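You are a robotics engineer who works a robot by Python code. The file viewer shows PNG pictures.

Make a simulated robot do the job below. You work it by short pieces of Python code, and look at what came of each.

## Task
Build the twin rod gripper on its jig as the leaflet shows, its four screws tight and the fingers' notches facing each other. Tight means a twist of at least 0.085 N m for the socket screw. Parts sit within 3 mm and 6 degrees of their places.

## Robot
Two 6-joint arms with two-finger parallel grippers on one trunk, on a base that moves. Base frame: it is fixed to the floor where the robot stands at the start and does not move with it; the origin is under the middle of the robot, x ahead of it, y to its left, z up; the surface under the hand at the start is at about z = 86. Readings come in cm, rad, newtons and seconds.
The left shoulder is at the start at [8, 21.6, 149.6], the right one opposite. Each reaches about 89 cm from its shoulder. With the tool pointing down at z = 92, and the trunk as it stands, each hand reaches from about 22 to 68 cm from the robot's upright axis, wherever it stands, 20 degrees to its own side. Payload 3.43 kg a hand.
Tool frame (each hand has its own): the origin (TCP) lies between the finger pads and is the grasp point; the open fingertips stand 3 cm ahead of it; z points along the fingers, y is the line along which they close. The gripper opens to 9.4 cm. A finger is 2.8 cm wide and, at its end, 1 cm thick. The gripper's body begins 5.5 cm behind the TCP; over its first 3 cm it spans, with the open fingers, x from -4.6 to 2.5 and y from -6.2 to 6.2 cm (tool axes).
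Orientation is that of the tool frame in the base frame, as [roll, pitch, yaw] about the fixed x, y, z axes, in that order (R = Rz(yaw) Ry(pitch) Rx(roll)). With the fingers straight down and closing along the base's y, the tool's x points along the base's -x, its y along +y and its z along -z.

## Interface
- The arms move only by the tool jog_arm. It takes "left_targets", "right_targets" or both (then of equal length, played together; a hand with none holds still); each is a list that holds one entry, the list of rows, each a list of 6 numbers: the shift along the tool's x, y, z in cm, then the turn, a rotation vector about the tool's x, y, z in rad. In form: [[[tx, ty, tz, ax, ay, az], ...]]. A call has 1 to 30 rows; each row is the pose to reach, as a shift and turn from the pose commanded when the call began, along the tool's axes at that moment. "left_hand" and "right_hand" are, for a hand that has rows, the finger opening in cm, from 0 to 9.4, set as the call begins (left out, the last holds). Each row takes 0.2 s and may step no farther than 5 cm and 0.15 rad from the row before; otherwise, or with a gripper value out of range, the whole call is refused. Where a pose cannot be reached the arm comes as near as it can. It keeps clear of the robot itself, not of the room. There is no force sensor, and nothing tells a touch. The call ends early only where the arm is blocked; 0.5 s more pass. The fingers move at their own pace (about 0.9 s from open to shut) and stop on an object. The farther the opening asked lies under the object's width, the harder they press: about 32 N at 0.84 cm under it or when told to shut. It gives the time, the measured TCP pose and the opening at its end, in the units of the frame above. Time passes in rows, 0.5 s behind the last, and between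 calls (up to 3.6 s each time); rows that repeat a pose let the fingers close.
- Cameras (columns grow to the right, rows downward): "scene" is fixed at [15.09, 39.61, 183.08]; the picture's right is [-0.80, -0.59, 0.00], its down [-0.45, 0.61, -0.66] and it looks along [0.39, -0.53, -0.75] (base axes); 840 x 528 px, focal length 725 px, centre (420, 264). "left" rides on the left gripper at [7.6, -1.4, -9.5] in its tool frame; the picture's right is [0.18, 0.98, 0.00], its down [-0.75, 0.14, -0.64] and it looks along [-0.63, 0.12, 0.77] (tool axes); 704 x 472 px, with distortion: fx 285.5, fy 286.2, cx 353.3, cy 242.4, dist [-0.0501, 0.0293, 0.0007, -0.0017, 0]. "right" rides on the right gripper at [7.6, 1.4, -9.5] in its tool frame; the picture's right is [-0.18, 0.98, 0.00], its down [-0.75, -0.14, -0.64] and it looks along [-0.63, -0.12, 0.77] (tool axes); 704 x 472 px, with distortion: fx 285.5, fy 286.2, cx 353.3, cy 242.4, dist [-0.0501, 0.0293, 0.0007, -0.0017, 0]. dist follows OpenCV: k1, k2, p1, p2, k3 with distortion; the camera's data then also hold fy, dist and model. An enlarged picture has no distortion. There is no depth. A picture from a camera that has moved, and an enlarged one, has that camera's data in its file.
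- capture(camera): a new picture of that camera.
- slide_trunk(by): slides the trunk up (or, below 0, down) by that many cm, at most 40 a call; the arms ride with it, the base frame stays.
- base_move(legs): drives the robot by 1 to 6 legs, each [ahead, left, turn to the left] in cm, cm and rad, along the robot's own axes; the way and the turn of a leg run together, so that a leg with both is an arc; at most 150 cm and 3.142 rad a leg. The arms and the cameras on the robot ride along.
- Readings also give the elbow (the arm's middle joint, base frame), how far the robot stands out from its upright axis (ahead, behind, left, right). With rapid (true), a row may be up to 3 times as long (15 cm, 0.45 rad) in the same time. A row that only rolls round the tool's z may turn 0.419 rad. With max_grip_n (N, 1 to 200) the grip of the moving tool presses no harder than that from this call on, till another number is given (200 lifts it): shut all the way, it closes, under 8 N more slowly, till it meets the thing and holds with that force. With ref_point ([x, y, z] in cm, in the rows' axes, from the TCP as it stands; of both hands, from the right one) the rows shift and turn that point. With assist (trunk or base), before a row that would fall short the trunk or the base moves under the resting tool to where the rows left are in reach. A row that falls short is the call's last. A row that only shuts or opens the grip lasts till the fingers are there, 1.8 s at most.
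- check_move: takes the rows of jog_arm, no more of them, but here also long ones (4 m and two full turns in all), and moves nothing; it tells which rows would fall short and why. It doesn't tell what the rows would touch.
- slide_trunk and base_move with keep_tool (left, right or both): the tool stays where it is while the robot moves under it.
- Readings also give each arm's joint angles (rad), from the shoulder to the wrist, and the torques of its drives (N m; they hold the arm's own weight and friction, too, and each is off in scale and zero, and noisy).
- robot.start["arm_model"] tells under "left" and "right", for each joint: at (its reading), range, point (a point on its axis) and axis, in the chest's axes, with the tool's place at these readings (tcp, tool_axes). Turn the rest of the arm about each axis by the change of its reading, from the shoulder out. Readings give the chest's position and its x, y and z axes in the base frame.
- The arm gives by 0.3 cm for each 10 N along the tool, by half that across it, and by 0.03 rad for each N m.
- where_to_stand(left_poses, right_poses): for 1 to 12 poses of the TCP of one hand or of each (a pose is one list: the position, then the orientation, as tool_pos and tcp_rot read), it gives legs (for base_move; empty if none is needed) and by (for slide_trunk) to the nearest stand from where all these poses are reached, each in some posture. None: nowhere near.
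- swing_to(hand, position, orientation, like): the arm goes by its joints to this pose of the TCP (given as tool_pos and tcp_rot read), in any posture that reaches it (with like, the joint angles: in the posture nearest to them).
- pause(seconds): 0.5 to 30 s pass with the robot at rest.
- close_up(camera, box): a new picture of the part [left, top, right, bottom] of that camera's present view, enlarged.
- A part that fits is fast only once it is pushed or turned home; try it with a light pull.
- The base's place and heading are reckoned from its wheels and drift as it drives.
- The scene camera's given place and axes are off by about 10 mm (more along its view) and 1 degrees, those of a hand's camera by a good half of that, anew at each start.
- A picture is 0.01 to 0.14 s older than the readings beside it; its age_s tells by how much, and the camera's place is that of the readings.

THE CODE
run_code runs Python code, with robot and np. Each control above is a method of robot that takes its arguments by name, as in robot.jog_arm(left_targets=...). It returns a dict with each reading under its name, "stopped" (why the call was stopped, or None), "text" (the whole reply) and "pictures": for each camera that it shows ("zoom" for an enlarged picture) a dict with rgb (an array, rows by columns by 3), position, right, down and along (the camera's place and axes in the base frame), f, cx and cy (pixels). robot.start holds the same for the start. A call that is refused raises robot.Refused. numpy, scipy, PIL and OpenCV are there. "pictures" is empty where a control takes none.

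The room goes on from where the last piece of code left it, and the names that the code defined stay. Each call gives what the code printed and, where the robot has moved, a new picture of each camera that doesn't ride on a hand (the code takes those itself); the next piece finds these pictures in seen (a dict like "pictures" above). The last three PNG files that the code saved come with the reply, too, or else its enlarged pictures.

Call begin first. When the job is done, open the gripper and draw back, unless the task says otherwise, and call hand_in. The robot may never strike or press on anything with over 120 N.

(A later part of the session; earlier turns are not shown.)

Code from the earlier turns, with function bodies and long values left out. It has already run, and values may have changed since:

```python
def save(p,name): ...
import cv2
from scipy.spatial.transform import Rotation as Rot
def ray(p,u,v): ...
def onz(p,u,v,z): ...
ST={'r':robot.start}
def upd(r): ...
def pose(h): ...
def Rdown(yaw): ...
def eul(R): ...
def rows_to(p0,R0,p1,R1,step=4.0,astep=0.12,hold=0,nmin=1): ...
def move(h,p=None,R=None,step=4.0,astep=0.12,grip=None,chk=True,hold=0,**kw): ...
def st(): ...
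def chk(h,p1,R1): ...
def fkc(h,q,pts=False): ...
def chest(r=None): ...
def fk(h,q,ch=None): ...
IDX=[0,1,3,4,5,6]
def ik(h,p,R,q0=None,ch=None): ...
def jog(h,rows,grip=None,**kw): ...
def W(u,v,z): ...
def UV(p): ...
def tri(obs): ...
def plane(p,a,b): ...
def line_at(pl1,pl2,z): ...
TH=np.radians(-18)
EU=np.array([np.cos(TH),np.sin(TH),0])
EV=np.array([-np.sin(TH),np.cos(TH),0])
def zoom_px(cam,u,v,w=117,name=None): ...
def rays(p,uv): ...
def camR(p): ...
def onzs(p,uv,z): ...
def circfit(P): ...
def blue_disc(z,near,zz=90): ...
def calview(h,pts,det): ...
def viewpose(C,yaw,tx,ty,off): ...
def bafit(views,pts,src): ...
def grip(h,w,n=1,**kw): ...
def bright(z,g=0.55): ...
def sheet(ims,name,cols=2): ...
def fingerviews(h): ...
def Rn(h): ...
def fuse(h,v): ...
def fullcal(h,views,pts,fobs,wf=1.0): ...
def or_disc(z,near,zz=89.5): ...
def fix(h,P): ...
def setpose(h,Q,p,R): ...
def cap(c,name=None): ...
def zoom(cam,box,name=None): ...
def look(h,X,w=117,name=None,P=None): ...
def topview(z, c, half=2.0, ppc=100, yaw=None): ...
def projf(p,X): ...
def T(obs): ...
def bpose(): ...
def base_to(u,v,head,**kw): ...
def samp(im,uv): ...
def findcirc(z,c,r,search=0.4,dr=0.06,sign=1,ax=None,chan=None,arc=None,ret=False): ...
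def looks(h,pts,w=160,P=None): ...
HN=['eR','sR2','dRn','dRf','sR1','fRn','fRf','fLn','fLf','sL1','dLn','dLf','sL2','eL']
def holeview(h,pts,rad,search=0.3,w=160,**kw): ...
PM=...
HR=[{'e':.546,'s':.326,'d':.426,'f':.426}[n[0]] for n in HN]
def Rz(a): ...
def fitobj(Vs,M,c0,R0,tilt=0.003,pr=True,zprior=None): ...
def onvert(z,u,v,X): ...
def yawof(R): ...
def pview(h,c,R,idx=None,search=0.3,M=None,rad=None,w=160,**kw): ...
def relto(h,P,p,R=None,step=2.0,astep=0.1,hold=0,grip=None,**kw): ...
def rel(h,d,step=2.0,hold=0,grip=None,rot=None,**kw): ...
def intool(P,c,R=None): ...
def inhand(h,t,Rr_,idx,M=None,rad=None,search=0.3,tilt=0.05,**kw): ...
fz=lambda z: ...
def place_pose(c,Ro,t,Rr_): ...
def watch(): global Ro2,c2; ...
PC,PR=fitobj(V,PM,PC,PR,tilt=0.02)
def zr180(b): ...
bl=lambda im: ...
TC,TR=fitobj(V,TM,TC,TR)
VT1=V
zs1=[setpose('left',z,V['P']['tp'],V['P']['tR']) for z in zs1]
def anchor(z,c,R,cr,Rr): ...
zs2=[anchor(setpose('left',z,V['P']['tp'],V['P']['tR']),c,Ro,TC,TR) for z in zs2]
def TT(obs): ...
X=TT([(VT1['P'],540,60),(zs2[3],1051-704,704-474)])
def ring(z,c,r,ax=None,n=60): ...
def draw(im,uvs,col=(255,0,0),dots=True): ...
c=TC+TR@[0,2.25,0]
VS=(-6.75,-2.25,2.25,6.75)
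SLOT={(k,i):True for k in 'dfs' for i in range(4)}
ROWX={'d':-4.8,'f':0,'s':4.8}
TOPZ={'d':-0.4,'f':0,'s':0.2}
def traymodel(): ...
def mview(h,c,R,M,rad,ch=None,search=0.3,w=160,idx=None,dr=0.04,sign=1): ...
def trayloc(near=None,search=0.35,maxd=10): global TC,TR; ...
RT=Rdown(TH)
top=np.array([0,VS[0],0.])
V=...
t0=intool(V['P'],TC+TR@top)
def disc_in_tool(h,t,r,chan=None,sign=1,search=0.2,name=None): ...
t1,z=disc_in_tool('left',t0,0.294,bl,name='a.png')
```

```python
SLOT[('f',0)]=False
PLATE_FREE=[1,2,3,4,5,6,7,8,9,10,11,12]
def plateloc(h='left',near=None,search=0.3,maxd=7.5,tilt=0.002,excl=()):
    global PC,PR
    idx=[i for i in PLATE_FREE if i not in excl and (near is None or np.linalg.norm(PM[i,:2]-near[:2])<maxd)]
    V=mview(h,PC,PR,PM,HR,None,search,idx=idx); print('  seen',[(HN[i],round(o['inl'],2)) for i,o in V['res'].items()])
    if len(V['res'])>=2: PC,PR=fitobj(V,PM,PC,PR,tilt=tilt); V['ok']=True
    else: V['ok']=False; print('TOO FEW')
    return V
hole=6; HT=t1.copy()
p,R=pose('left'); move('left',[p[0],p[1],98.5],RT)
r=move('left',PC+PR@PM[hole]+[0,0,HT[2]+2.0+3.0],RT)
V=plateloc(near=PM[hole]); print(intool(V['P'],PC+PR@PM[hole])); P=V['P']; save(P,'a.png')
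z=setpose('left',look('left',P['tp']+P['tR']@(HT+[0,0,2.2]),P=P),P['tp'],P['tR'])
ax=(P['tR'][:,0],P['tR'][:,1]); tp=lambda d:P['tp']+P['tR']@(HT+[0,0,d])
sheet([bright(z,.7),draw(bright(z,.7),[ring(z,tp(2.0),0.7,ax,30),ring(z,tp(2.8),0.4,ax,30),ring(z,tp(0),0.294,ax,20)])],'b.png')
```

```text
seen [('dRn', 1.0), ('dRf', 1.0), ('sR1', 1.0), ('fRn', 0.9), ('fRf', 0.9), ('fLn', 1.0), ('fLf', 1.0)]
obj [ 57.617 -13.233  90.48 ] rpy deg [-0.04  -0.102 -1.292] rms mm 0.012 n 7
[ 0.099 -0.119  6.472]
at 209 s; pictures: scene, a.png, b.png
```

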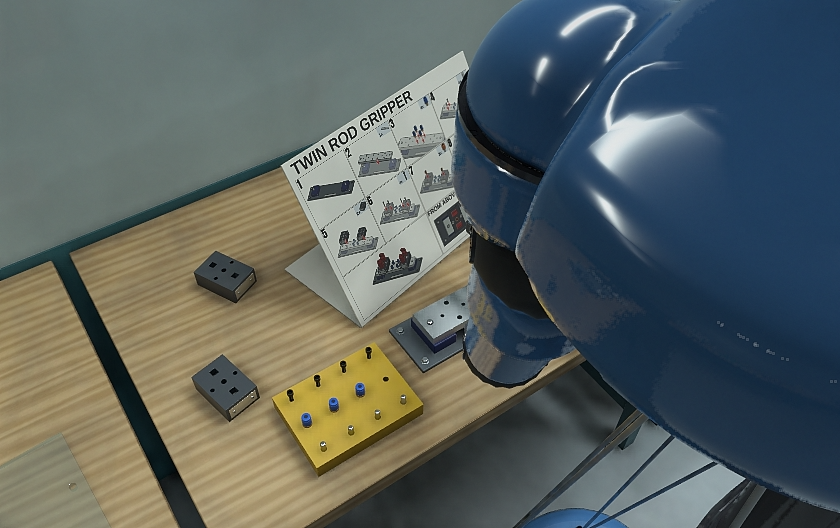

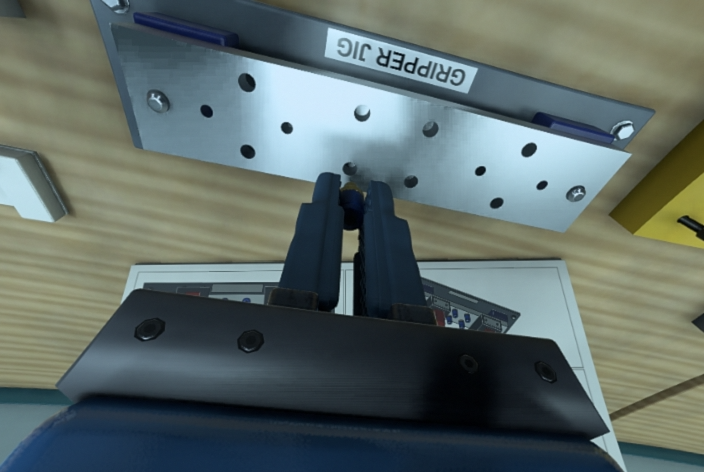

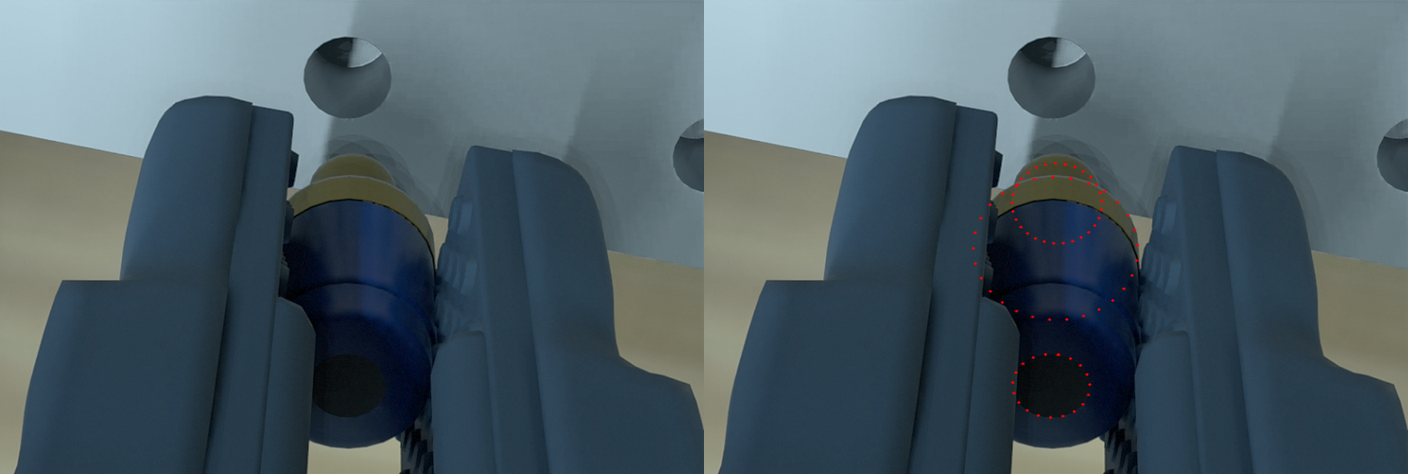

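```python
def tang(h):
    p,R=pose(h); c,C=chest(); s=c+C@np.array([7.96,21.56 if h=='left' else -21.56,0]); d=(p-s)[:2]; d/=np.linalg.norm(d)
    return np.array([-d[1],d[0],0]),np.array([d[0],d[1],0])
def approach(h,P,pt,Rt=None,up=0.8,side=0.3):
    """go to pt (base frame as seen in P), ending with a straight way down"""
    p0,R0=P['tp'],P['tR']; Rt=R0 if Rt is None else Rt; rv=list(Rot.from_matrix(R0.T@Rt).as_rotvec()); tg,_=tang(h); Z=np.array([0,0,1.])
    way=[pt+up*Z+side*tg,pt+up*Z+side*tg,pt+up*Z,pt+up*Z*0.66,pt+up*Z*0.33,pt]
    rows=[list(R0.T@(w-p0))+rv for w in way]
    n=int(max(np.linalg.norm(rows[0][:3])//2.5,np.linalg.norm(rv)//0.12)); rows=[list(np.array(rows[0])*(k+1)/(n+1)) for k in range(n)]+rows
    return jog(h,rows)
def servo(h,loc,tgt,tol=0.02,ztol=0.12,n=6,V=None,up=0.8,side=0.3,atol=0.006):
    for k in range(n+1):
        V=V or loc()
        if not V['ok']: return V,False
        pt,Rt=tgt(); e=pt-V['P']['tp']; rv=Rot.from_matrix(Rt@V['P']['tR'].T).as_rotvec(); print(' err uv',UV(e),'rot',rv)
        if np.hypot(*e[:2])<tol and abs(e[2])<ztol and np.linalg.norm(rv)<atol: return V,True
        if k==n: break
        approach(h,V['P'],pt,Rt,up,side); V=None
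    return V,False
def tgt_fit(hole,gap):
    return lambda:(PC+PR@PM[hole]+[0,0,gap]-RT@(HT+[0,0,2.0]),RT)
V,ok=servo('left',lambda:plateloc(near=PM[hole],excl=[hole]),tgt_fit(hole,1.4),V=V); print(ok)
look('left',PC+PR@PM[hole],name='a.png');
```

```text
err uv [-0.166 -0.135 -1.606] rot [ 0.001 -0.005 -0.   ]
  seen [('dRn', 1.0), ('dRf', 1.0), ('sR1', 1.0), ('fRn', 0.88), ('fLn', 1.0), ('fLf', 1.0)]
obj [ 57.602 -13.201  90.45 ] rpy deg [-0.03  -0.11  -1.275] rms mm 0.009 n 6
 err uv [-0.239 -0.043 -0.192] rot [ 0.003 -0.004 -0.   ]
  seen [('dRn', 1.0), ('dRf', 1.0), ('sR1', 1.0), ('fRn', 0.88), ('fLn', 1.0), ('fLf', 0.94)]
obj [ 57.588 -13.27   90.473] rpy deg [ 0.005 -0.096 -1.24 ] rms mm 0.011 n 6
 err uv [-0.053  0.149 -0.096] rot [-0.004  0.002 -0.001]
  seen [('dRn', 1.0), ('dRf', 1.0), ('sR1', 1.0), ('fRn', 0.86), ('fLn', 1.0), ('fLf', 1.0)]
obj [ 57.537 -13.255  90.509] rpy deg [ 0.011 -0.088 -1.273] rms mm 0.012 n 6
 err uv [ 0.072  0.044 -0.078] rot [-0.003  0.001 -0.001]
  seen [('dRn', 1.0), ('dRf', 1.0), ('sR1', 1.0), ('fRn', 0.89), ('fLn', 1.0), ('fLf', 1.0)]
obj [ 57.622 -13.259  90.496] rpy deg [-0.016 -0.096 -1.302] rms mm 0.008 n 6
 err uv [-0.01  -0.082  0.149] rot [ 0.005  0.001 -0.   ]
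  seen [('dRn', 1.0), ('dRf', 1.0), ('sR1', 1.0), ('fRn', 0.89), ('fLn', 1.0), ('fLf', 0.99)]
obj [ 57.532 -13.272  90.463] rpy deg [-0.018 -0.077 -1.303] rms mm 0.011 n 6
 err uv [-0.019  0.116 -0.003] rot [ 0.005  0.    -0.   ]
  seen [('dRn', 1.0), ('dRf', 1.0), ('sR1', 1.0), ('fRn', 0.88), ('fLn', 1.0), ('fLf', 0.99)]
obj [ 57.558 -13.31   90.438] rpy deg [-0.008 -0.064 -1.301] rms mm 0.006 n 6
 err uv [-0.067 -0.177 -0.057] rot [-0.007  0.002  0.   ]
False
at 218 s; pictures: scene, a.png
```

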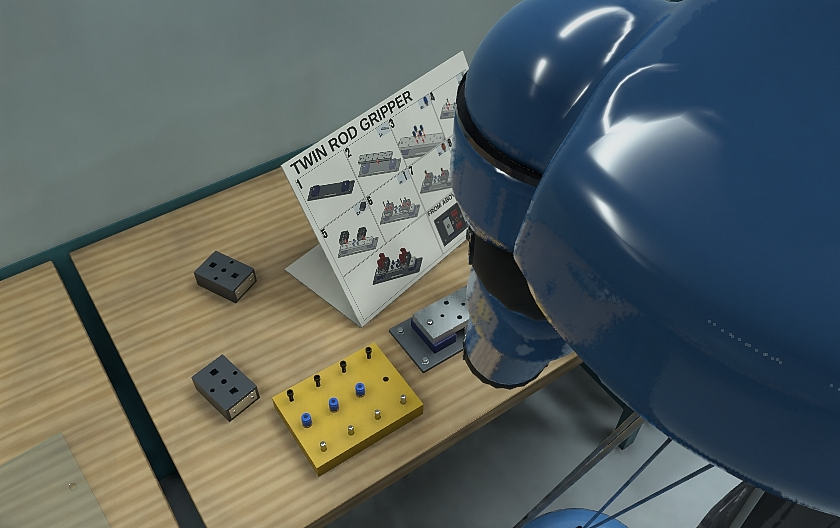

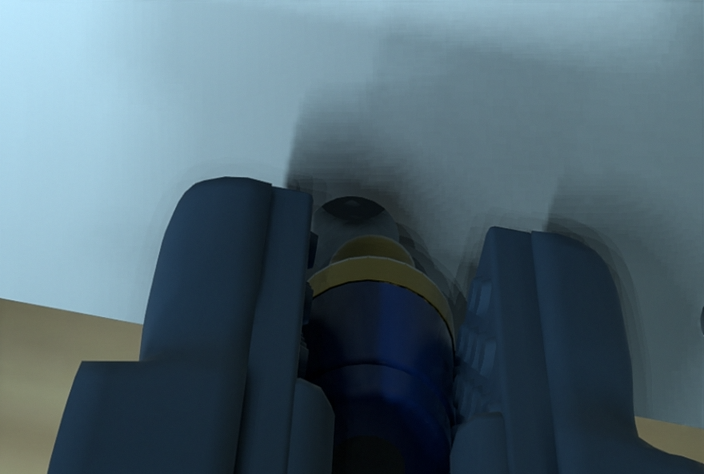

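```python
import io,contextlib
def quiet(f,*a,**k):
    with contextlib.redirect_stdout(io.StringIO()): return f(*a,**k)
def err():
    V=quiet(plateloc,near=PM[hole],excl=[hole],maxd=6); P=V['P']
    tip=P['tp']+P['tR']@(HT+[0,0,3.1]); e=UV(tip-(PC+PR@PM[hole])); rv=Rot.from_matrix(P['tR']@(PR@np.diag([-1.,1,-1])).T).as_rotvec()
    print('tip-hole',e,'tilt',UV(rv),'t',ST['r']['time_s'],ST['r']['left_joint angles']); return e
err(); upd(robot.pause(seconds=1)); err(); upd(robot.pause(seconds=2)); err()
for k in range(5):
    rel('left',W(0,-0.05,0)); err()
for k in range(5):
    rel('left',W(0,0.05,0)); err()
for k in range(4):
    rel('left',W(-0.05,0,0)); err()
for k in range(4):
    rel('left',W(0.05,0,0)); err()
```

```text
tip-hole [0.065 0.21  0.358] tilt [0.007 0.001 0.023] t 218.3 [-0.716, 0.321, 0.0, 1.365, -0.005, -1.691, 0.721]
tip-hole [0.065 0.175 0.377] tilt [0.007 0.001 0.022] t 219.3 [-0.716, 0.321, 0.0, 1.365, -0.005, -1.691, 0.721]
tip-hole [0.063 0.177 0.373] tilt [0.007 0.001 0.023] t 221.3 [-0.716, 0.321, 0.0, 1.365, -0.005, -1.691, 0.721]
tip-hole [0.016 0.096 0.433] tilt [0.007 0.001 0.022] t 221.8 [-0.717, 0.323, 0.0, 1.367, -0.005, -1.693, 0.724]
tip-hole [0.016 0.086 0.443] tilt [0.007 0.001 0.023] t 222.1 [-0.717, 0.323, 0.0, 1.367, -0.005, -1.693, 0.723]
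tip-hole [ 0.062 -0.072  0.353] tilt [0.008 0.002 0.023] t 222.8 [-0.719, 0.326, 0.0, 1.356, -0.005, -1.688, 0.726]
tip-hole [ 0.069 -0.06   0.357] tilt [0.007 0.002 0.023] t 223.0 [-0.719, 0.326, 0.0, 1.356, -0.005, -1.688, 0.724]
tip-hole [ 0.025 -0.152  0.32 ] tilt [0.007 0.001 0.023] t 223.4 [-0.721, 0.328, 0.0, 1.354, -0.005, -1.686, 0.728]
tip-hole [-0.074 -0.08   0.357] tilt [0.007 0.001 0.022] t 224.0 [-0.721, 0.325, 0.0, 1.361, -0.005, -1.689, 0.728]
tip-hole [-0.071 -0.084  0.351] tilt [0.007 0.002 0.023] t 224.2 [-0.721, 0.325, 0.0, 1.361, -0.005, -1.689, 0.728]
tip-hole [-0.072 -0.08   0.347] tilt [0.007 0.001 0.023] t 224.5 [-0.721, 0.325, 0.0, 1.361, -0.005, -1.689, 0.728]
tip-hole [-0.07   0.053  0.321] tilt [0.007 0.001 0.022] t 225.0 [-0.719, 0.321, 0.0, 1.365, -0.005, -1.689, 0.724]
tip-hole [-0.076  0.062  0.317] tilt [0.007 0.001 0.023] t 225.3 [-0.719, 0.321, 0.0, 1.365, -0.005, -1.689, 0.726]
tip-hole [-0.08   0.052  0.313] tilt [0.007 0.001 0.023] t 225.6 [-0.719, 0.321, 0.0, 1.365, -0.005, -1.689, 0.726]
tip-hole [-0.079  0.185  0.288] tilt [0.007 0.002 0.023] t 226.0 [-0.717, 0.318, 0.0, 1.367, -0.005, -1.689, 0.723]
tip-hole [-0.083  0.191  0.283] tilt [0.007 0.002 0.023] t 226.3 [-0.717, 0.318, 0.0, 1.367, -0.005, -1.689, 0.723]
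tip-hole [-0.143  0.235  0.364] tilt [0.007 0.001 0.023] t 226.7 [-0.717, 0.316, 0.0, 1.374, -0.005, -1.693, 0.723]
tip-hole [-0.154  0.245  0.349] tilt [0.007 0.001 0.022] t 227.0 [-0.717, 0.316, 0.0, 1.374, -0.005, -1.693, 0.723]
tip-hole [-0.055  0.174  0.302] tilt [0.008 0.002 0.023] t 227.5 [-0.717, 0.319, 0.0, 1.365, -0.005, -1.689, 0.723]
tip-hole [-0.04   0.167  0.313] tilt [0.007 0.001 0.023] t 227.8 [-0.717, 0.319, 0.0, 1.367, -0.005, -1.689, 0.723]
tip-hole [-0.037  0.17   0.378] tilt [0.007 0.002 0.023] t 228.2 [-0.717, 0.319, 0.0, 1.368, -0.005, -1.693, 0.723]
at 228 s; pictures: scene, 619_zoom.png, 620_zoom.png, 621_zoom.png
```

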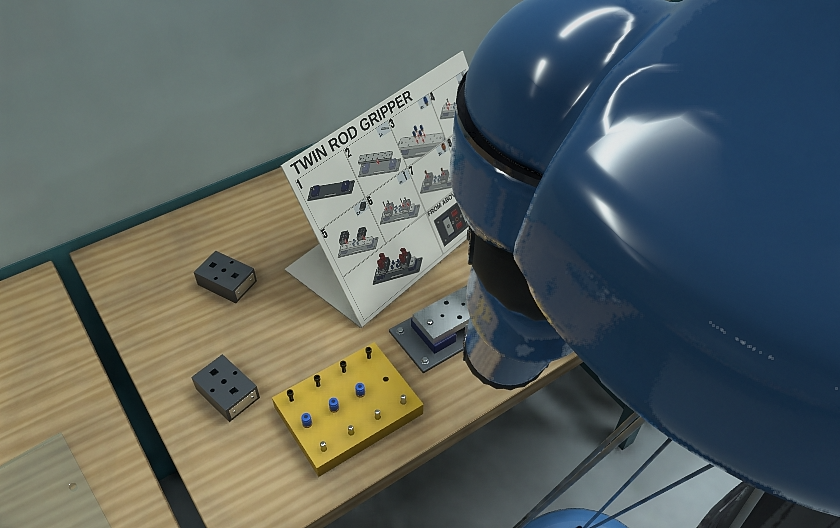

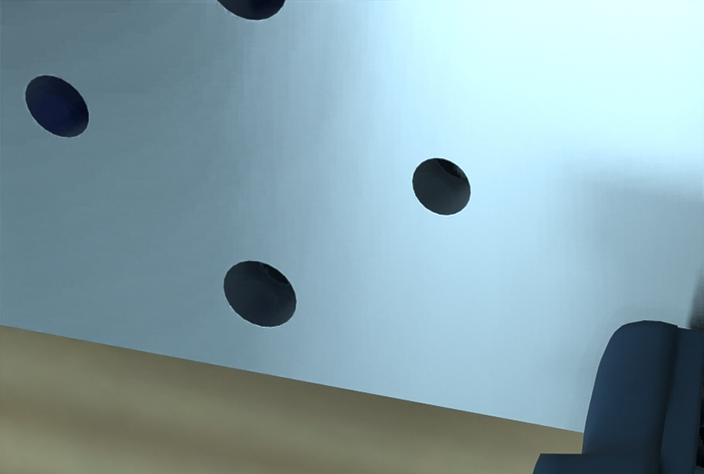

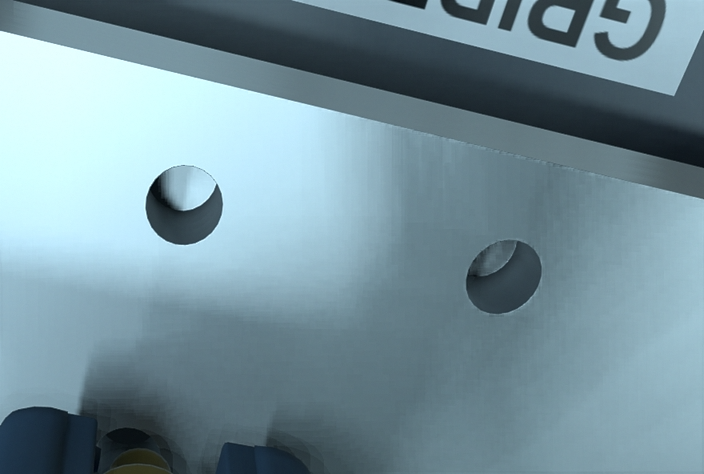

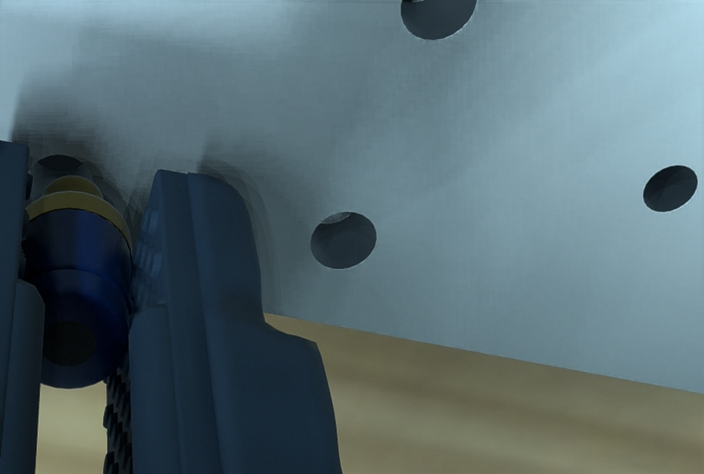

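```python
def jac(h):
    q=np.array(ST['r'][h+'_joint angles']); p0,R0=fk(h,q); J=[]
    for i in IDX:
        q2=q.copy(); q2[i]+=1e-4; p,R=fk(h,q2); J.append(np.r_[(p-p0)/100,Rot.from_matrix(R@R0.T).as_rotvec()]/1e-4)
    return np.array(J).T
def tq(h): return np.array(ST['r'][h+'_joint torques'])[IDX]
def force(h,t0):
    J=jac(h); d=tq(h)-t0; w=1/np.array([.3,.35,.25,.1,.12,.05])
    F=np.linalg.lstsq((J[:3].T)*w[:,None],-d*w,rcond=None)[0]; return UV(F)
def center(h,errf,zt,tol=0.06,n=6,ztol=0.12):
    for k in range(n):
        e=errf(); d=np.array([-e[0],-e[1],zt-e[2]]); print('  off',e)
        if np.hypot(*d[:2])<tol and abs(d[2])<ztol: return e
        g=1.0 if np.hypot(*d[:2])>0.25 else 0.65
        rel(h,W(d[0]*g,d[1]*g,d[2] if abs(d[2])>ztol*0.7 else 0),step=1,hold=2)
    e=errf(); print('  off*',e); return e
def descend(h,errf,zend,step=0.2,maxlag=0.35,e=None,t0=None,zc=None):
    e=errf() if e is None else e; zc=e[2] if zc is None else zc; t0=tq(h) if t0 is None else t0
    while zc>zend+1e-6:
        s=min(step,zc-zend); r=rel(h,[0,0,-s],step=0.15); zc-=s; e=errf()
        print('  cmd %.2f'%zc,e,'lag %.2f'%(e[2]-zc),'F',force(h,t0).round(1))
        if e[2]-zc>maxlag or r['stopped']: break
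    return e,zc,t0
def mkerr(hole,L,maxd=6):
    def f():
        V=quiet(plateloc,near=PM[hole],excl=[hole],maxd=maxd); P=V['P']
        if not V['ok']: V=plateloc(near=PM[hole],excl=[hole],maxd=12); P=V['P']; assert V['ok']
        return UV(P['tp']+P['tR']@(HT+[0,0,L])-(PC+PR@PM[hole]))
    return f
ef=mkerr(hole,2.0)   # seat of the collar over the plate
rel('left',[0,0,0],rot=W(-0.004,0,0))
e=center('left',ef,1.35)
e,zc,t0=descend('left',ef,0.0,e=e)
look('left',PC+PR@PM[hole],name='a.png');
```

```text
off [-0.006  0.154  1.56 ]
  off [-0.058  0.002  1.254]
  cmd 1.05 [0.006 0.044 1.043] lag -0.01 F [-1.2 -0.4  1.1]
  cmd 0.85 [0.008 0.03  0.831] lag -0.02 F [-1.6  0.2  2.1]
  cmd 0.65 [0.02  0.048 0.733] lag 0.08 F [-2.6 -1.2  2.3]
  cmd 0.45 [0.009 0.035 0.472] lag 0.02 F [-1.6 -0.1  1.2]
  cmd 0.25 [0.007 0.025 0.23 ] lag -0.02 F [-1.5  0.4  1.6]
  cmd 0.05 [-0.048  0.032  0.074] lag 0.02 F [-0.4 -1.4  2.3]
  cmd 0.00 [-0.035 -0.     0.1  ] lag 0.10 F [ 0.9 -0.5  4.3]
at 234 s; pictures: scene, a.png
```

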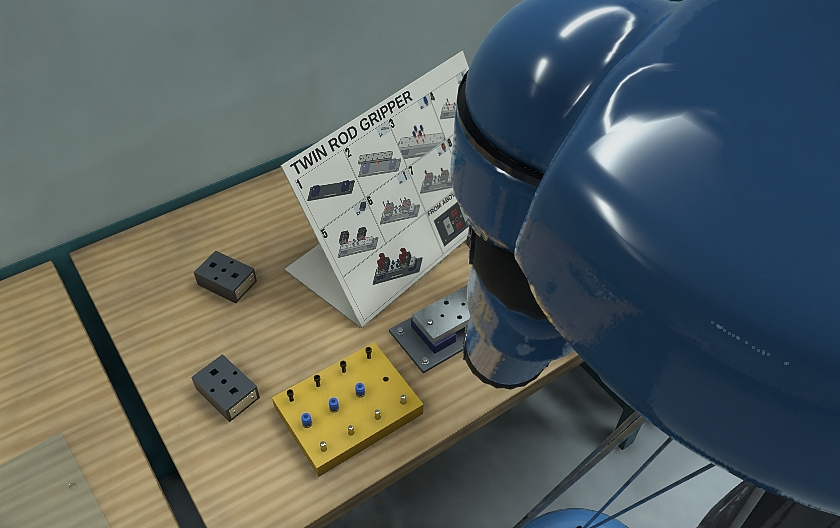

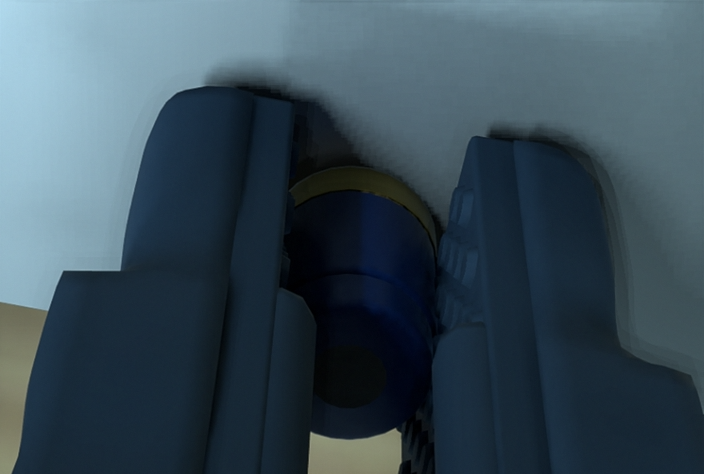

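```python
e,zc,t0=descend('left',ef,-0.75,step=0.15,maxlag=0.9,e=e,t0=t0,zc=zc)
t1,z=disc_in_tool('left',HT,0.294,bl,name='a.png')
```

```text
cmd -0.15 [-0.035 -0.001  0.097] lag 0.25 F [-1.5  1.3  7.4]
  cmd -0.30 [-0.034 -0.001  0.098] lag 0.40 F [-1.3  1.3  8.7]
  cmd -0.45 [-0.034 -0.002  0.097] lag 0.55 F [-2.1  2.2 13.5]
  cmd -0.60 [-0.034 -0.003  0.096] lag 0.70 F [-2.6  3.  16.5]
  cmd -0.75 [-0.034 -0.004  0.096] lag 0.85 F [-3.2  4.  21.2]
  disc in tool [-0.045 -0.002  1.466] 0.2938 0.875
at 237 s; pictures: scene, a.png
```

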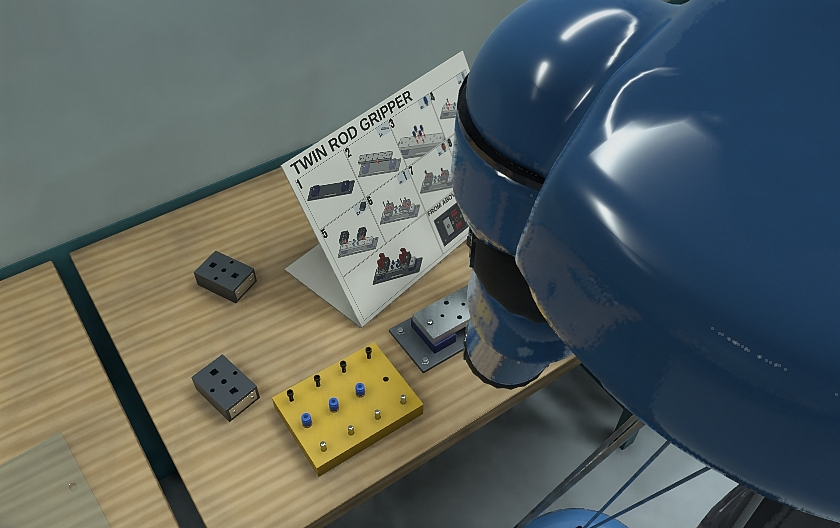

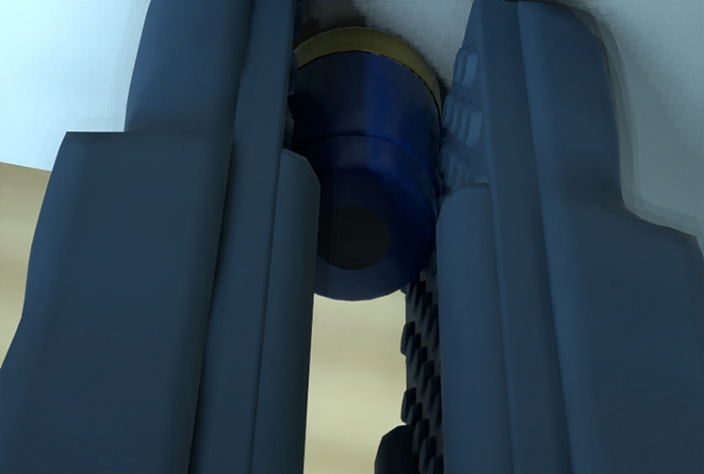

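```python
def pull(h,errf,zc,ztop,t0,step=0.12):
    while zc<ztop-1e-6:
        s=min(step if zc>-0.05 else max(step,-zc),ztop-zc); rel(h,[0,0,s],step=0.2); zc+=s; e=errf()
        print('  cmd %.2f'%zc,e,'lag %.2f'%(e[2]-zc),'F',force(h,t0).round(1))
    return e,zc
e,zc=pull('left',ef,zc,0.48,t0)
print(UV(PC)); t1,z=disc_in_tool('left',HT,0.294,bl,name='a.png')
```

```text
cmd 0.00 [-0.035 -0.003  0.098] lag 0.10 F [ 0.5 -0.7  0.4]
  cmd 0.12 [-0.036 -0.002  0.098] lag -0.02 F [-1.   0.3  1.5]
  cmd 0.24 [-0.035 -0.002  0.098] lag -0.14 F [ 0.3 -0.6 -4.2]
  cmd 0.36 [-0.034 -0.     0.097] lag -0.26 F [ 1.3 -0.1 -5.8]
  cmd 0.48 [-0.036  0.003  0.099] lag -0.38 F [-0.2 -0.7 -7.1]
[ 57.59  -13.229  90.589]
  disc in tool [-0.037 -0.003  1.466] 0.2943 0.875
at 240 s; pictures: scene, a.png
```

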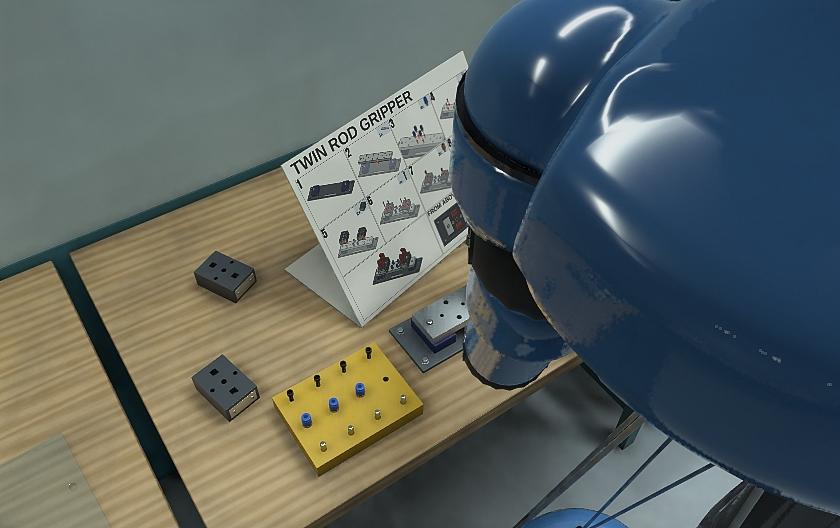

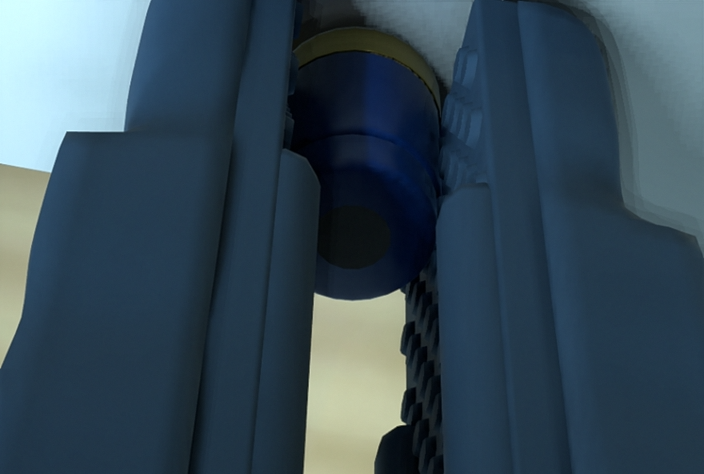

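```python
rel('left',[0,0,-0.38]); grip('left',3.0); rel('left',[0,0,4])
PLATE_FREE.remove(6)
def plateview(h,X,w=117,**kw):
    """zoom on X (plate frame); the camera pose is re-expressed in the plate frame"""
    V=quiet(plateloc,h,near=np.array(X),**kw); P=V['P']
    z=setpose(h,look(h,PC+PR@np.array(X),w=w,P=P),P['tp'],P['tR'])
    return anchor(z,PC,PR,np.zeros(3),np.eye(3))
EX,EY=np.eye(3)[0],np.eye(3)[1]
X=PM[6]+[0,0,1]
za=plateview('left',X)
r=move('left',W(50,-14,97),RT,grip=9.4)
zb=plateview('left',X)
oa=findcirc(za,PM[6]+[0,0,2.05],0.294,0.3,chan=bl,ax=(EX,EY)); ob=findcirc(zb,PM[6]+[0,0,2.05],0.294,0.3,chan=bl,ax=(EX,EY))
print(tri([(za,*projf(za,oa['X'])[0]),(zb,*projf(zb,ob['X'])[0])]))
sheet([draw(bright(z,.7),[ring(z,PM[6],0.7,(EX,EY),30)]) for z in (za,zb)],'a.png')
```

```text
(array([ 1.612, -1.902,  2.045]), [0.003, 0.003])
at 243 s; pictures: scene, a.png
```

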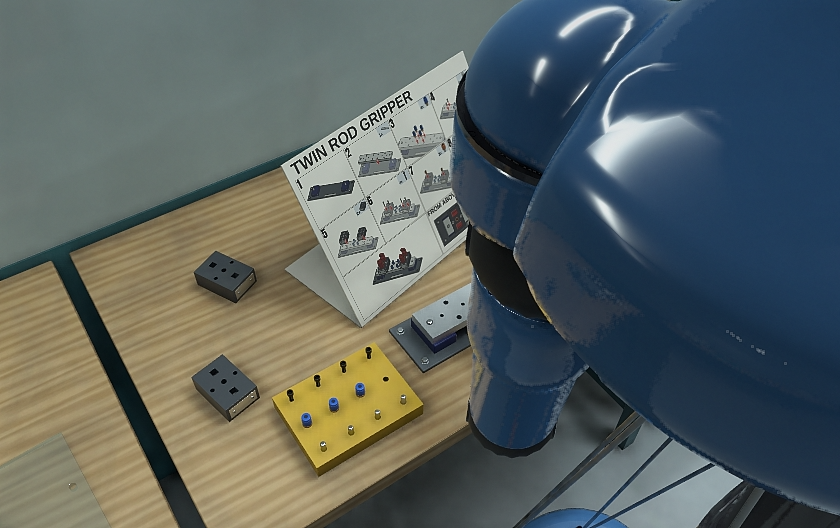

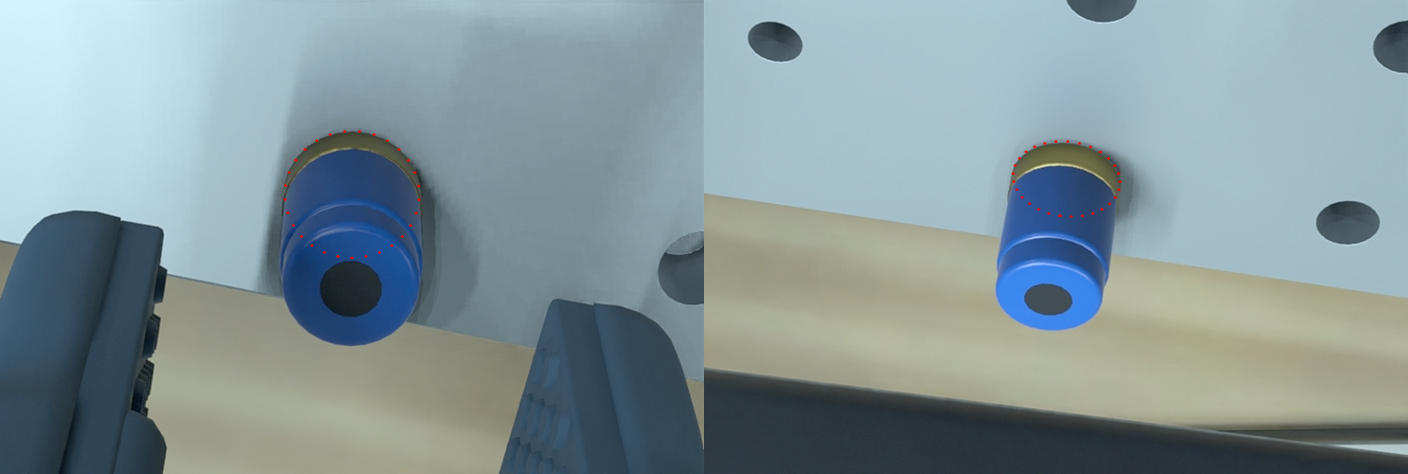

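```python
PFEAT={i:(PM[i].copy(),HR[i],None) for i in PLATE_FREE}
PFEAT[106]=(PM[6]+[0,0,2.04],0.294,bl)
def plateloc(h='left',near=None,search=0.3,maxd=7.5,tilt=0.002,excl=()):
    global PC,PR
    keys=[k for k in PFEAT if k not in excl and (near is None or np.linalg.norm(PFEAT[k][0][:2]-near[:2])<maxd)]
    M=np.array([PFEAT[k][0] for k in keys])
    V=mview(h,PC,PR,M,[PFEAT[k][1] for k in keys],[PFEAT[k][2] for k in keys],search); print('  seen',[(keys[i],round(o['inl'],2)) for i,o in V['res'].items()])
    V['ok']=False
    if len(V['res'])>=2:
        c,Ro=robustfit(V,M,PC,PR,tilt)
        if c is not None: PC,PR=c,Ro; V['ok']=True
    if not V['ok']: print('TOO FEW')
    return V
def robustfit(V,M,c0,R0,tilt):
    while len(V['res'])>=2:
        c,Ro=fitobj(V,M,c0,R0,tilt=tilt,pr=False); P=V['P']; Rc=camR(P); d={}
        for i,o in V['res'].items():
            q=Rc.T@(c+Ro@M[i]-P['position']); d[i]=np.linalg.norm(q[:2]-o['xy']*q[2])
        w=max(d,key=d.get)
        if d[w]<0.04:
            if np.linalg.norm(c-c0)>1.5: return None,None
            print('  obj',UV(c),'yaw %.2f'%np.degrees(yawof(Ro)-TH),'n',len(d),'max %.3f'%d[w]); return c,Ro
        del V['res'][w]
    return None,None
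def trayloc(near=None,search=0.35,maxd=10):
    global TC,TR
    M,rad,ch,key=traymodel(); idx=None
    if near is not None: idx=[i for i in range(len(M)) if np.linalg.norm(M[i,:2]-near[:2])<maxd]
    V=mview('left',TC,TR,M,rad,ch,search,idx=idx); print('  seen',[(key[i],round(o['inl'],2)) for i,o in V['res'].items()])
    V['ok']=False
    if len(V['res'])>=2:
        c,Ro=robustfit(V,M,TC,TR,0.002)
        if c is not None: TC,TR=c,Ro; V['ok']=True
    if not V['ok']: print('TOO FEW')
    return V
def traverse(h,p,R,zsafe,grip=None):
    p0,R0=pose(h); p=np.array(p,float)
    if p0[2]<zsafe-0.3: r=move(h,[p0[0],p0[1],zsafe],R0,step=2); assert not r['stopped']
    r=move(h,[p[0],p[1],max(zsafe,p[2])],R,grip=grip,astep=0.14); assert not r['stopped']
    r=move(h,p,R,step=2,hold=2); assert not r['stopped']
def pick_tray(k,i,zt,op,pre,zsafe=98.5):
    top=np.array([ROWX[k],VS[i],TOPZ[k]])
    traverse('left',TC+TR@top+[0,0,4.5],RT,zsafe,grip=op)
    V=trayloc(top); assert V['ok']
    relto('left',V['P'],TC+TR@top+[0,0,zt+0.4],RT,step=1,hold=2)
    st_={}
    def ef():
        V=quiet(trayloc,top); assert V['ok']; st_['t']=intool(V['P'],TC+TR@top); return UV(V['P']['tp']+V['P']['tR']@[0,0,zt]-(TC+TR@top))
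    center('left',ef,0,tol=0.07,ztol=0.1)
    upd(robot.pause(seconds=0.8)); ef(); print('top in tool',st_['t'])
    print('grip',grip('left',pre),grip('left',0)); SLOT[(k,i)]=False
    return st_['t']
def do_fitting(i,hole):
    global HT
    t0_=pick_tray('f',i,1.55,3.2,1.8)
    rel('left',[0,0,0.6],step=0.15); rel('left',[0,0,2.0],step=0.4)
    HT,z=disc_in_tool('left',t0_,0.294,bl); assert np.abs(HT-t0_).max()<0.12
    traverse('left',PC+PR@PM[hole]+[0,0,HT[2]+2.03+2.8],RT,98.5)
    assert plateloc(near=PM[hole])['ok']
    ef=mkerr(hole,2.03,maxd=8)
    e=center('left',ef,1.4)
    e,zc,t0=descend('left',ef,0.2,step=0.3,e=e); assert e[2]-zc<0.3
    e,zc,t0=descend('left',ef,-0.6,step=0.27,maxlag=0.9,e=e,t0=t0,zc=zc); e0=e
    e,zc=pull('left',ef,zc,e[2]+0.32,t0,step=0.2)
    held=abs(e[2]-e0[2])<0.05; print('HELD',held)
    rel('left',[0,0,e0[2]-zc])
    if held:
        grip('left',2.6); rel('left',[0,0,3.5]); del PFEAT[hole]; PFEAT[100+hole]=(PM[hole]+[0,0,2.04],0.294,bl)
    cap('left','a.png')
do_fitting(1,8)
```

```text
seen [(('f', 0), 1.0), (('f', 1), 1.0), (('f', 2), 1.0), (('f', 3), 1.0)]
  obj [54.222 16.756 90.733] yaw -1.29 n 4 max 0.003
  off [ 0.132 -0.068  0.463]
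  off [ 0.138 -0.073 -0.036]
  off [-0.029  0.041  0.055]
top in tool [-0.024 -0.036  1.597]
grip 1.8 1.25
  disc in tool [-0.035  0.014  1.597] 0.2958 0.9305555555555556
  seen [(5, 0.86), (7, 0.89), (8, 0.96), (9, 1.0), (10, 0.93), (11, 0.99), (106, 1.0)]
  obj [ 57.588 -13.194  90.44 ] yaw -1.44 n 7 max 0.006
  off [ 0.117 -0.053  2.625]
  off [ 0.029 -0.115  1.312]
  off [ 0.021 -0.104  1.319]
  off [ 0.102 -0.024  1.391]
  off [-0.024 -0.065  1.365]
  off [-0.021 -0.06   1.359]
  off* [-0.093  0.001  1.426]
  cmd 1.13 [-0.061 -0.014  1.151] lag 0.02 F [ 0.2 -0.4 -0.7]
  cmd 0.83 [-0.031  0.005  0.818] lag -0.01 F [ 2.  -0.7  0.2]
  cmd 0.53 [-0.036  0.033  0.435] lag -0.09 F [ 3.  -0.3  0.2]
  cmd 0.23 [-0.039  0.037  0.217] lag -0.01 F [ 3.  -0.1  1. ]
  cmd 0.20 [-0.046  0.058  0.185] lag -0.01 F [ 4.1 -1.9  0.6]
  cmd -0.07 [ 0.022  0.019 -0.021] lag 0.05 F [ 4.6 -0.6  4.1]
  cmd -0.34 [ 0.021  0.02  -0.017] lag 0.32 F [ 2.9 -0.8 10.9]
  cmd -0.60 [ 0.023  0.016 -0.02 ] lag 0.58 F [ 2.4  0.2 15.3]
  cmd 0.00 [ 0.021  0.015 -0.021] lag -0.02 F [ 4.1 -2.6  0.8]
  cmd 0.20 [ 0.021  0.016 -0.023] lag -0.22 F [ 2.4 -1.8 -0.7]
  cmd 0.30 [ 0.02   0.016 -0.02 ] lag -0.32 F [ 4.6 -3.5 -4.1]
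HELD True
at 273 s; pictures: scene, a.png
```

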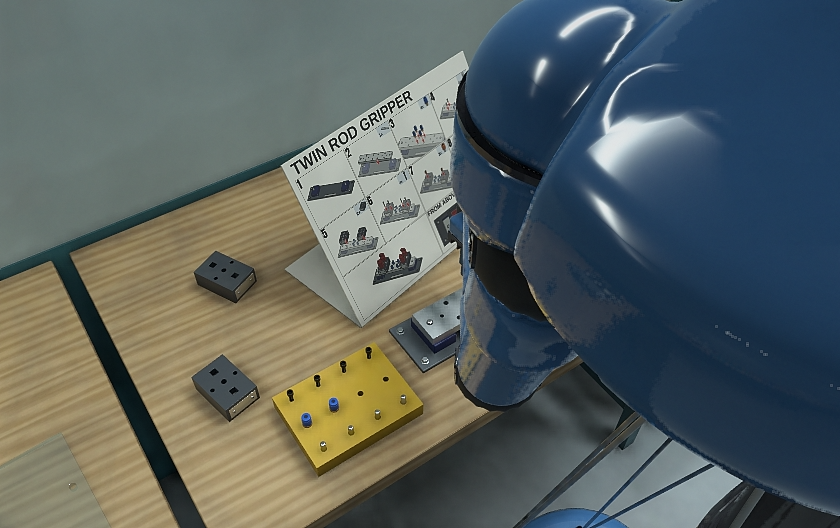

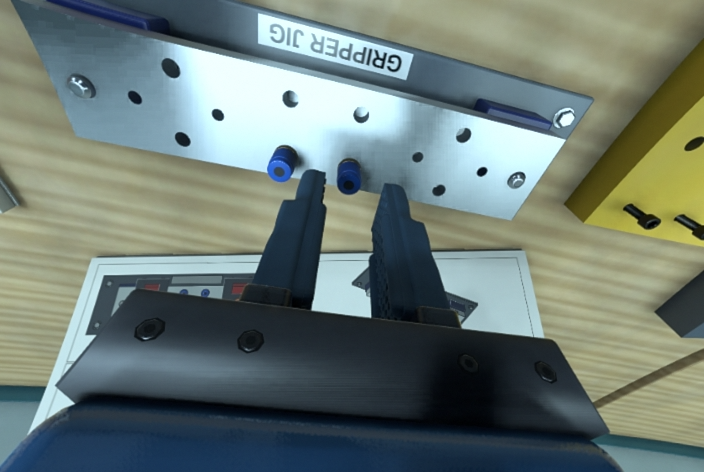

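```python
do_fitting(2,5)
```

```text
seen [(('f', 0), 1.0), (('f', 1), 1.0), (('f', 2), 1.0), (('f', 3), 1.0)]
  obj [54.284 16.91  90.68 ] yaw -1.23 n 4 max 0.002
  off [-0.013 -0.032  0.497]
  off [ 0.032  0.018 -0.006]
top in tool [ 0.011 -0.011  1.558]
grip 1.76 1.25
  disc in tool [-0.029  0.003  1.558] 0.2954 0.8888888888888888
  seen [(2, 1.0), (3, 1.0), (4, 1.0), (5, 0.96), (7, 1.0)]
  obj [ 57.509 -13.193  90.439] yaw -1.22 n 5 max 0.002
  off [ 0.035 -0.096  2.691]
  off [-0.023  0.107  1.476]
  off [-0.061  0.013  1.455]
  off [0.022 0.074 1.426]
  off [0.016 0.075 1.425]
  off [0.007 0.004 1.343]
  cmd 1.04 [-0.034  0.051  1.094] lag 0.05 F [ 0.3 -0.1  0.2]
  cmd 0.74 [-0.02   0.031  0.857] lag 0.11 F [ 0.6 -0.2  0.6]
  cmd 0.44 [-0.039 -0.006  0.532] lag 0.09 F [ 2.2 -0.2  0.3]
  cmd 0.20 [-0.022 -0.003  0.27 ] lag 0.07 F [ 0.1 -0.1  0.1]
  cmd -0.07 [-0.    -0.008  0.097] lag 0.17 F [-0.2  0.1 -0.2]
  cmd -0.34 [ 0.011 -0.002 -0.009] lag 0.33 F [-0.5  1.2  4.5]
  cmd -0.60 [ 0.011 -0.001  0.005] lag 0.60 F [-1.4  2.4 10.9]
  cmd 0.00 [0.009 0.003 0.007] lag 0.01 F [ 2.8 -2.4 -4.7]
  cmd 0.20 [-0.038  0.043  0.41 ] lag 0.21 F [ 1.7 -1.5 -0.5]
  cmd 0.32 [-0.037  0.043  0.441] lag 0.12 F [ 2.2 -1.3 -0.6]
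HELD False
at 298 s; pictures: scene, a.png
```

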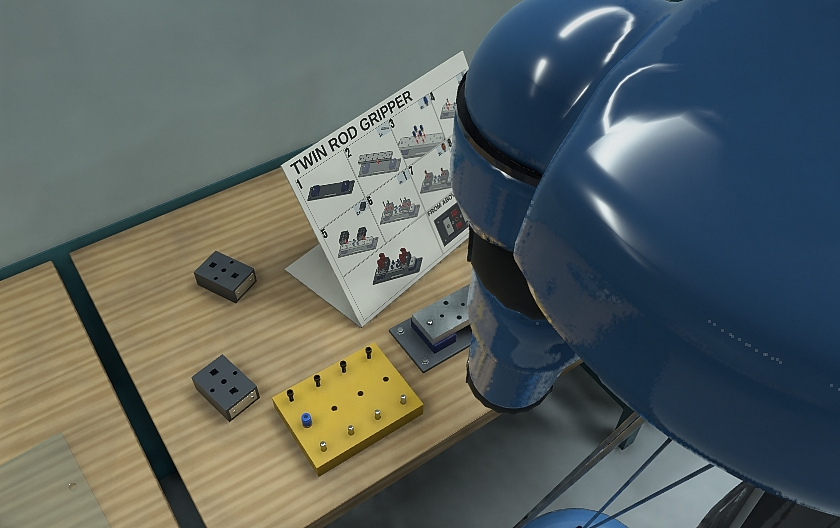

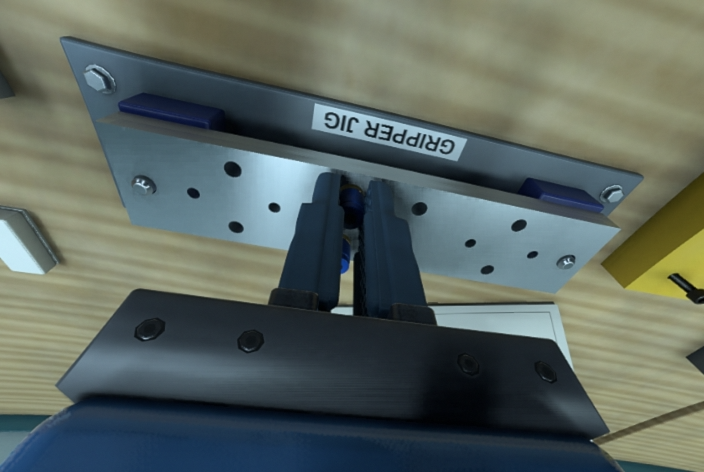

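```python
hole=5; ef=mkerr(hole,2.03,maxd=8)
rel('left',[0,0,0.5]); e=ef(); print(e)
e,zc,t0=descend('left',ef,-0.9,step=0.14,maxlag=1.0,e=e); e0=e
rel('left',[0,0,0.7]); zc+=0.7
e,zc=pull('left',ef,zc,e0[2]+0.15,t0,step=0.1)
```

```text
[-0.019  0.032  0.577]
  cmd 0.44 [-0.032  0.041  0.478] lag 0.04 F [ 0.9 -0.3  1.5]
  cmd 0.30 [-0.046  0.01   0.377] lag 0.08 F [2.5 0.4 1.7]
  cmd 0.16 [-0.031  0.015  0.213] lag 0.06 F [1.  0.4 0.3]
  cmd 0.02 [-0.04   0.036  0.102] lag 0.09 F [ 1.9 -0.2  0.9]
  cmd -0.12 [-0.024  0.031 -0.024] lag 0.10 F [ 1.1 -0.2  1.5]
  cmd -0.26 [0.011 0.002 0.006] lag 0.27 F [-1.  -1.7  7.2]
  cmd -0.40 [0.01  0.003 0.007] lag 0.41 F [-2.8  0.4 10.3]
  cmd -0.54 [0.01  0.001 0.003] lag 0.55 F [ 0.9  2.  11.8]
  cmd -0.68 [0.009 0.001 0.005] lag 0.69 F [-0.7  2.6 15.1]
  cmd -0.82 [ 0.01  -0.     0.001] lag 0.82 F [-0.2  2.5 18.1]
  cmd -0.90 [0.01  0.001 0.004] lag 0.90 F [-0.8  3.8 21.5]
  cmd 0.00 [ 0.012 -0.004 -0.   ] lag -0.00 F [ 2.3 -1.4 -2.3]
  cmd 0.10 [ 0.011 -0.001  0.004] lag -0.10 F [ 3.  -2.4 -5.7]
  cmd 0.15 [0.01  0.002 0.007] lag -0.15 F [ 1.5 -5.3 -7.7]
at 304 s; pictures: scene, 1071_zoom.png, 1072_zoom.png, 1073_zoom.png
```

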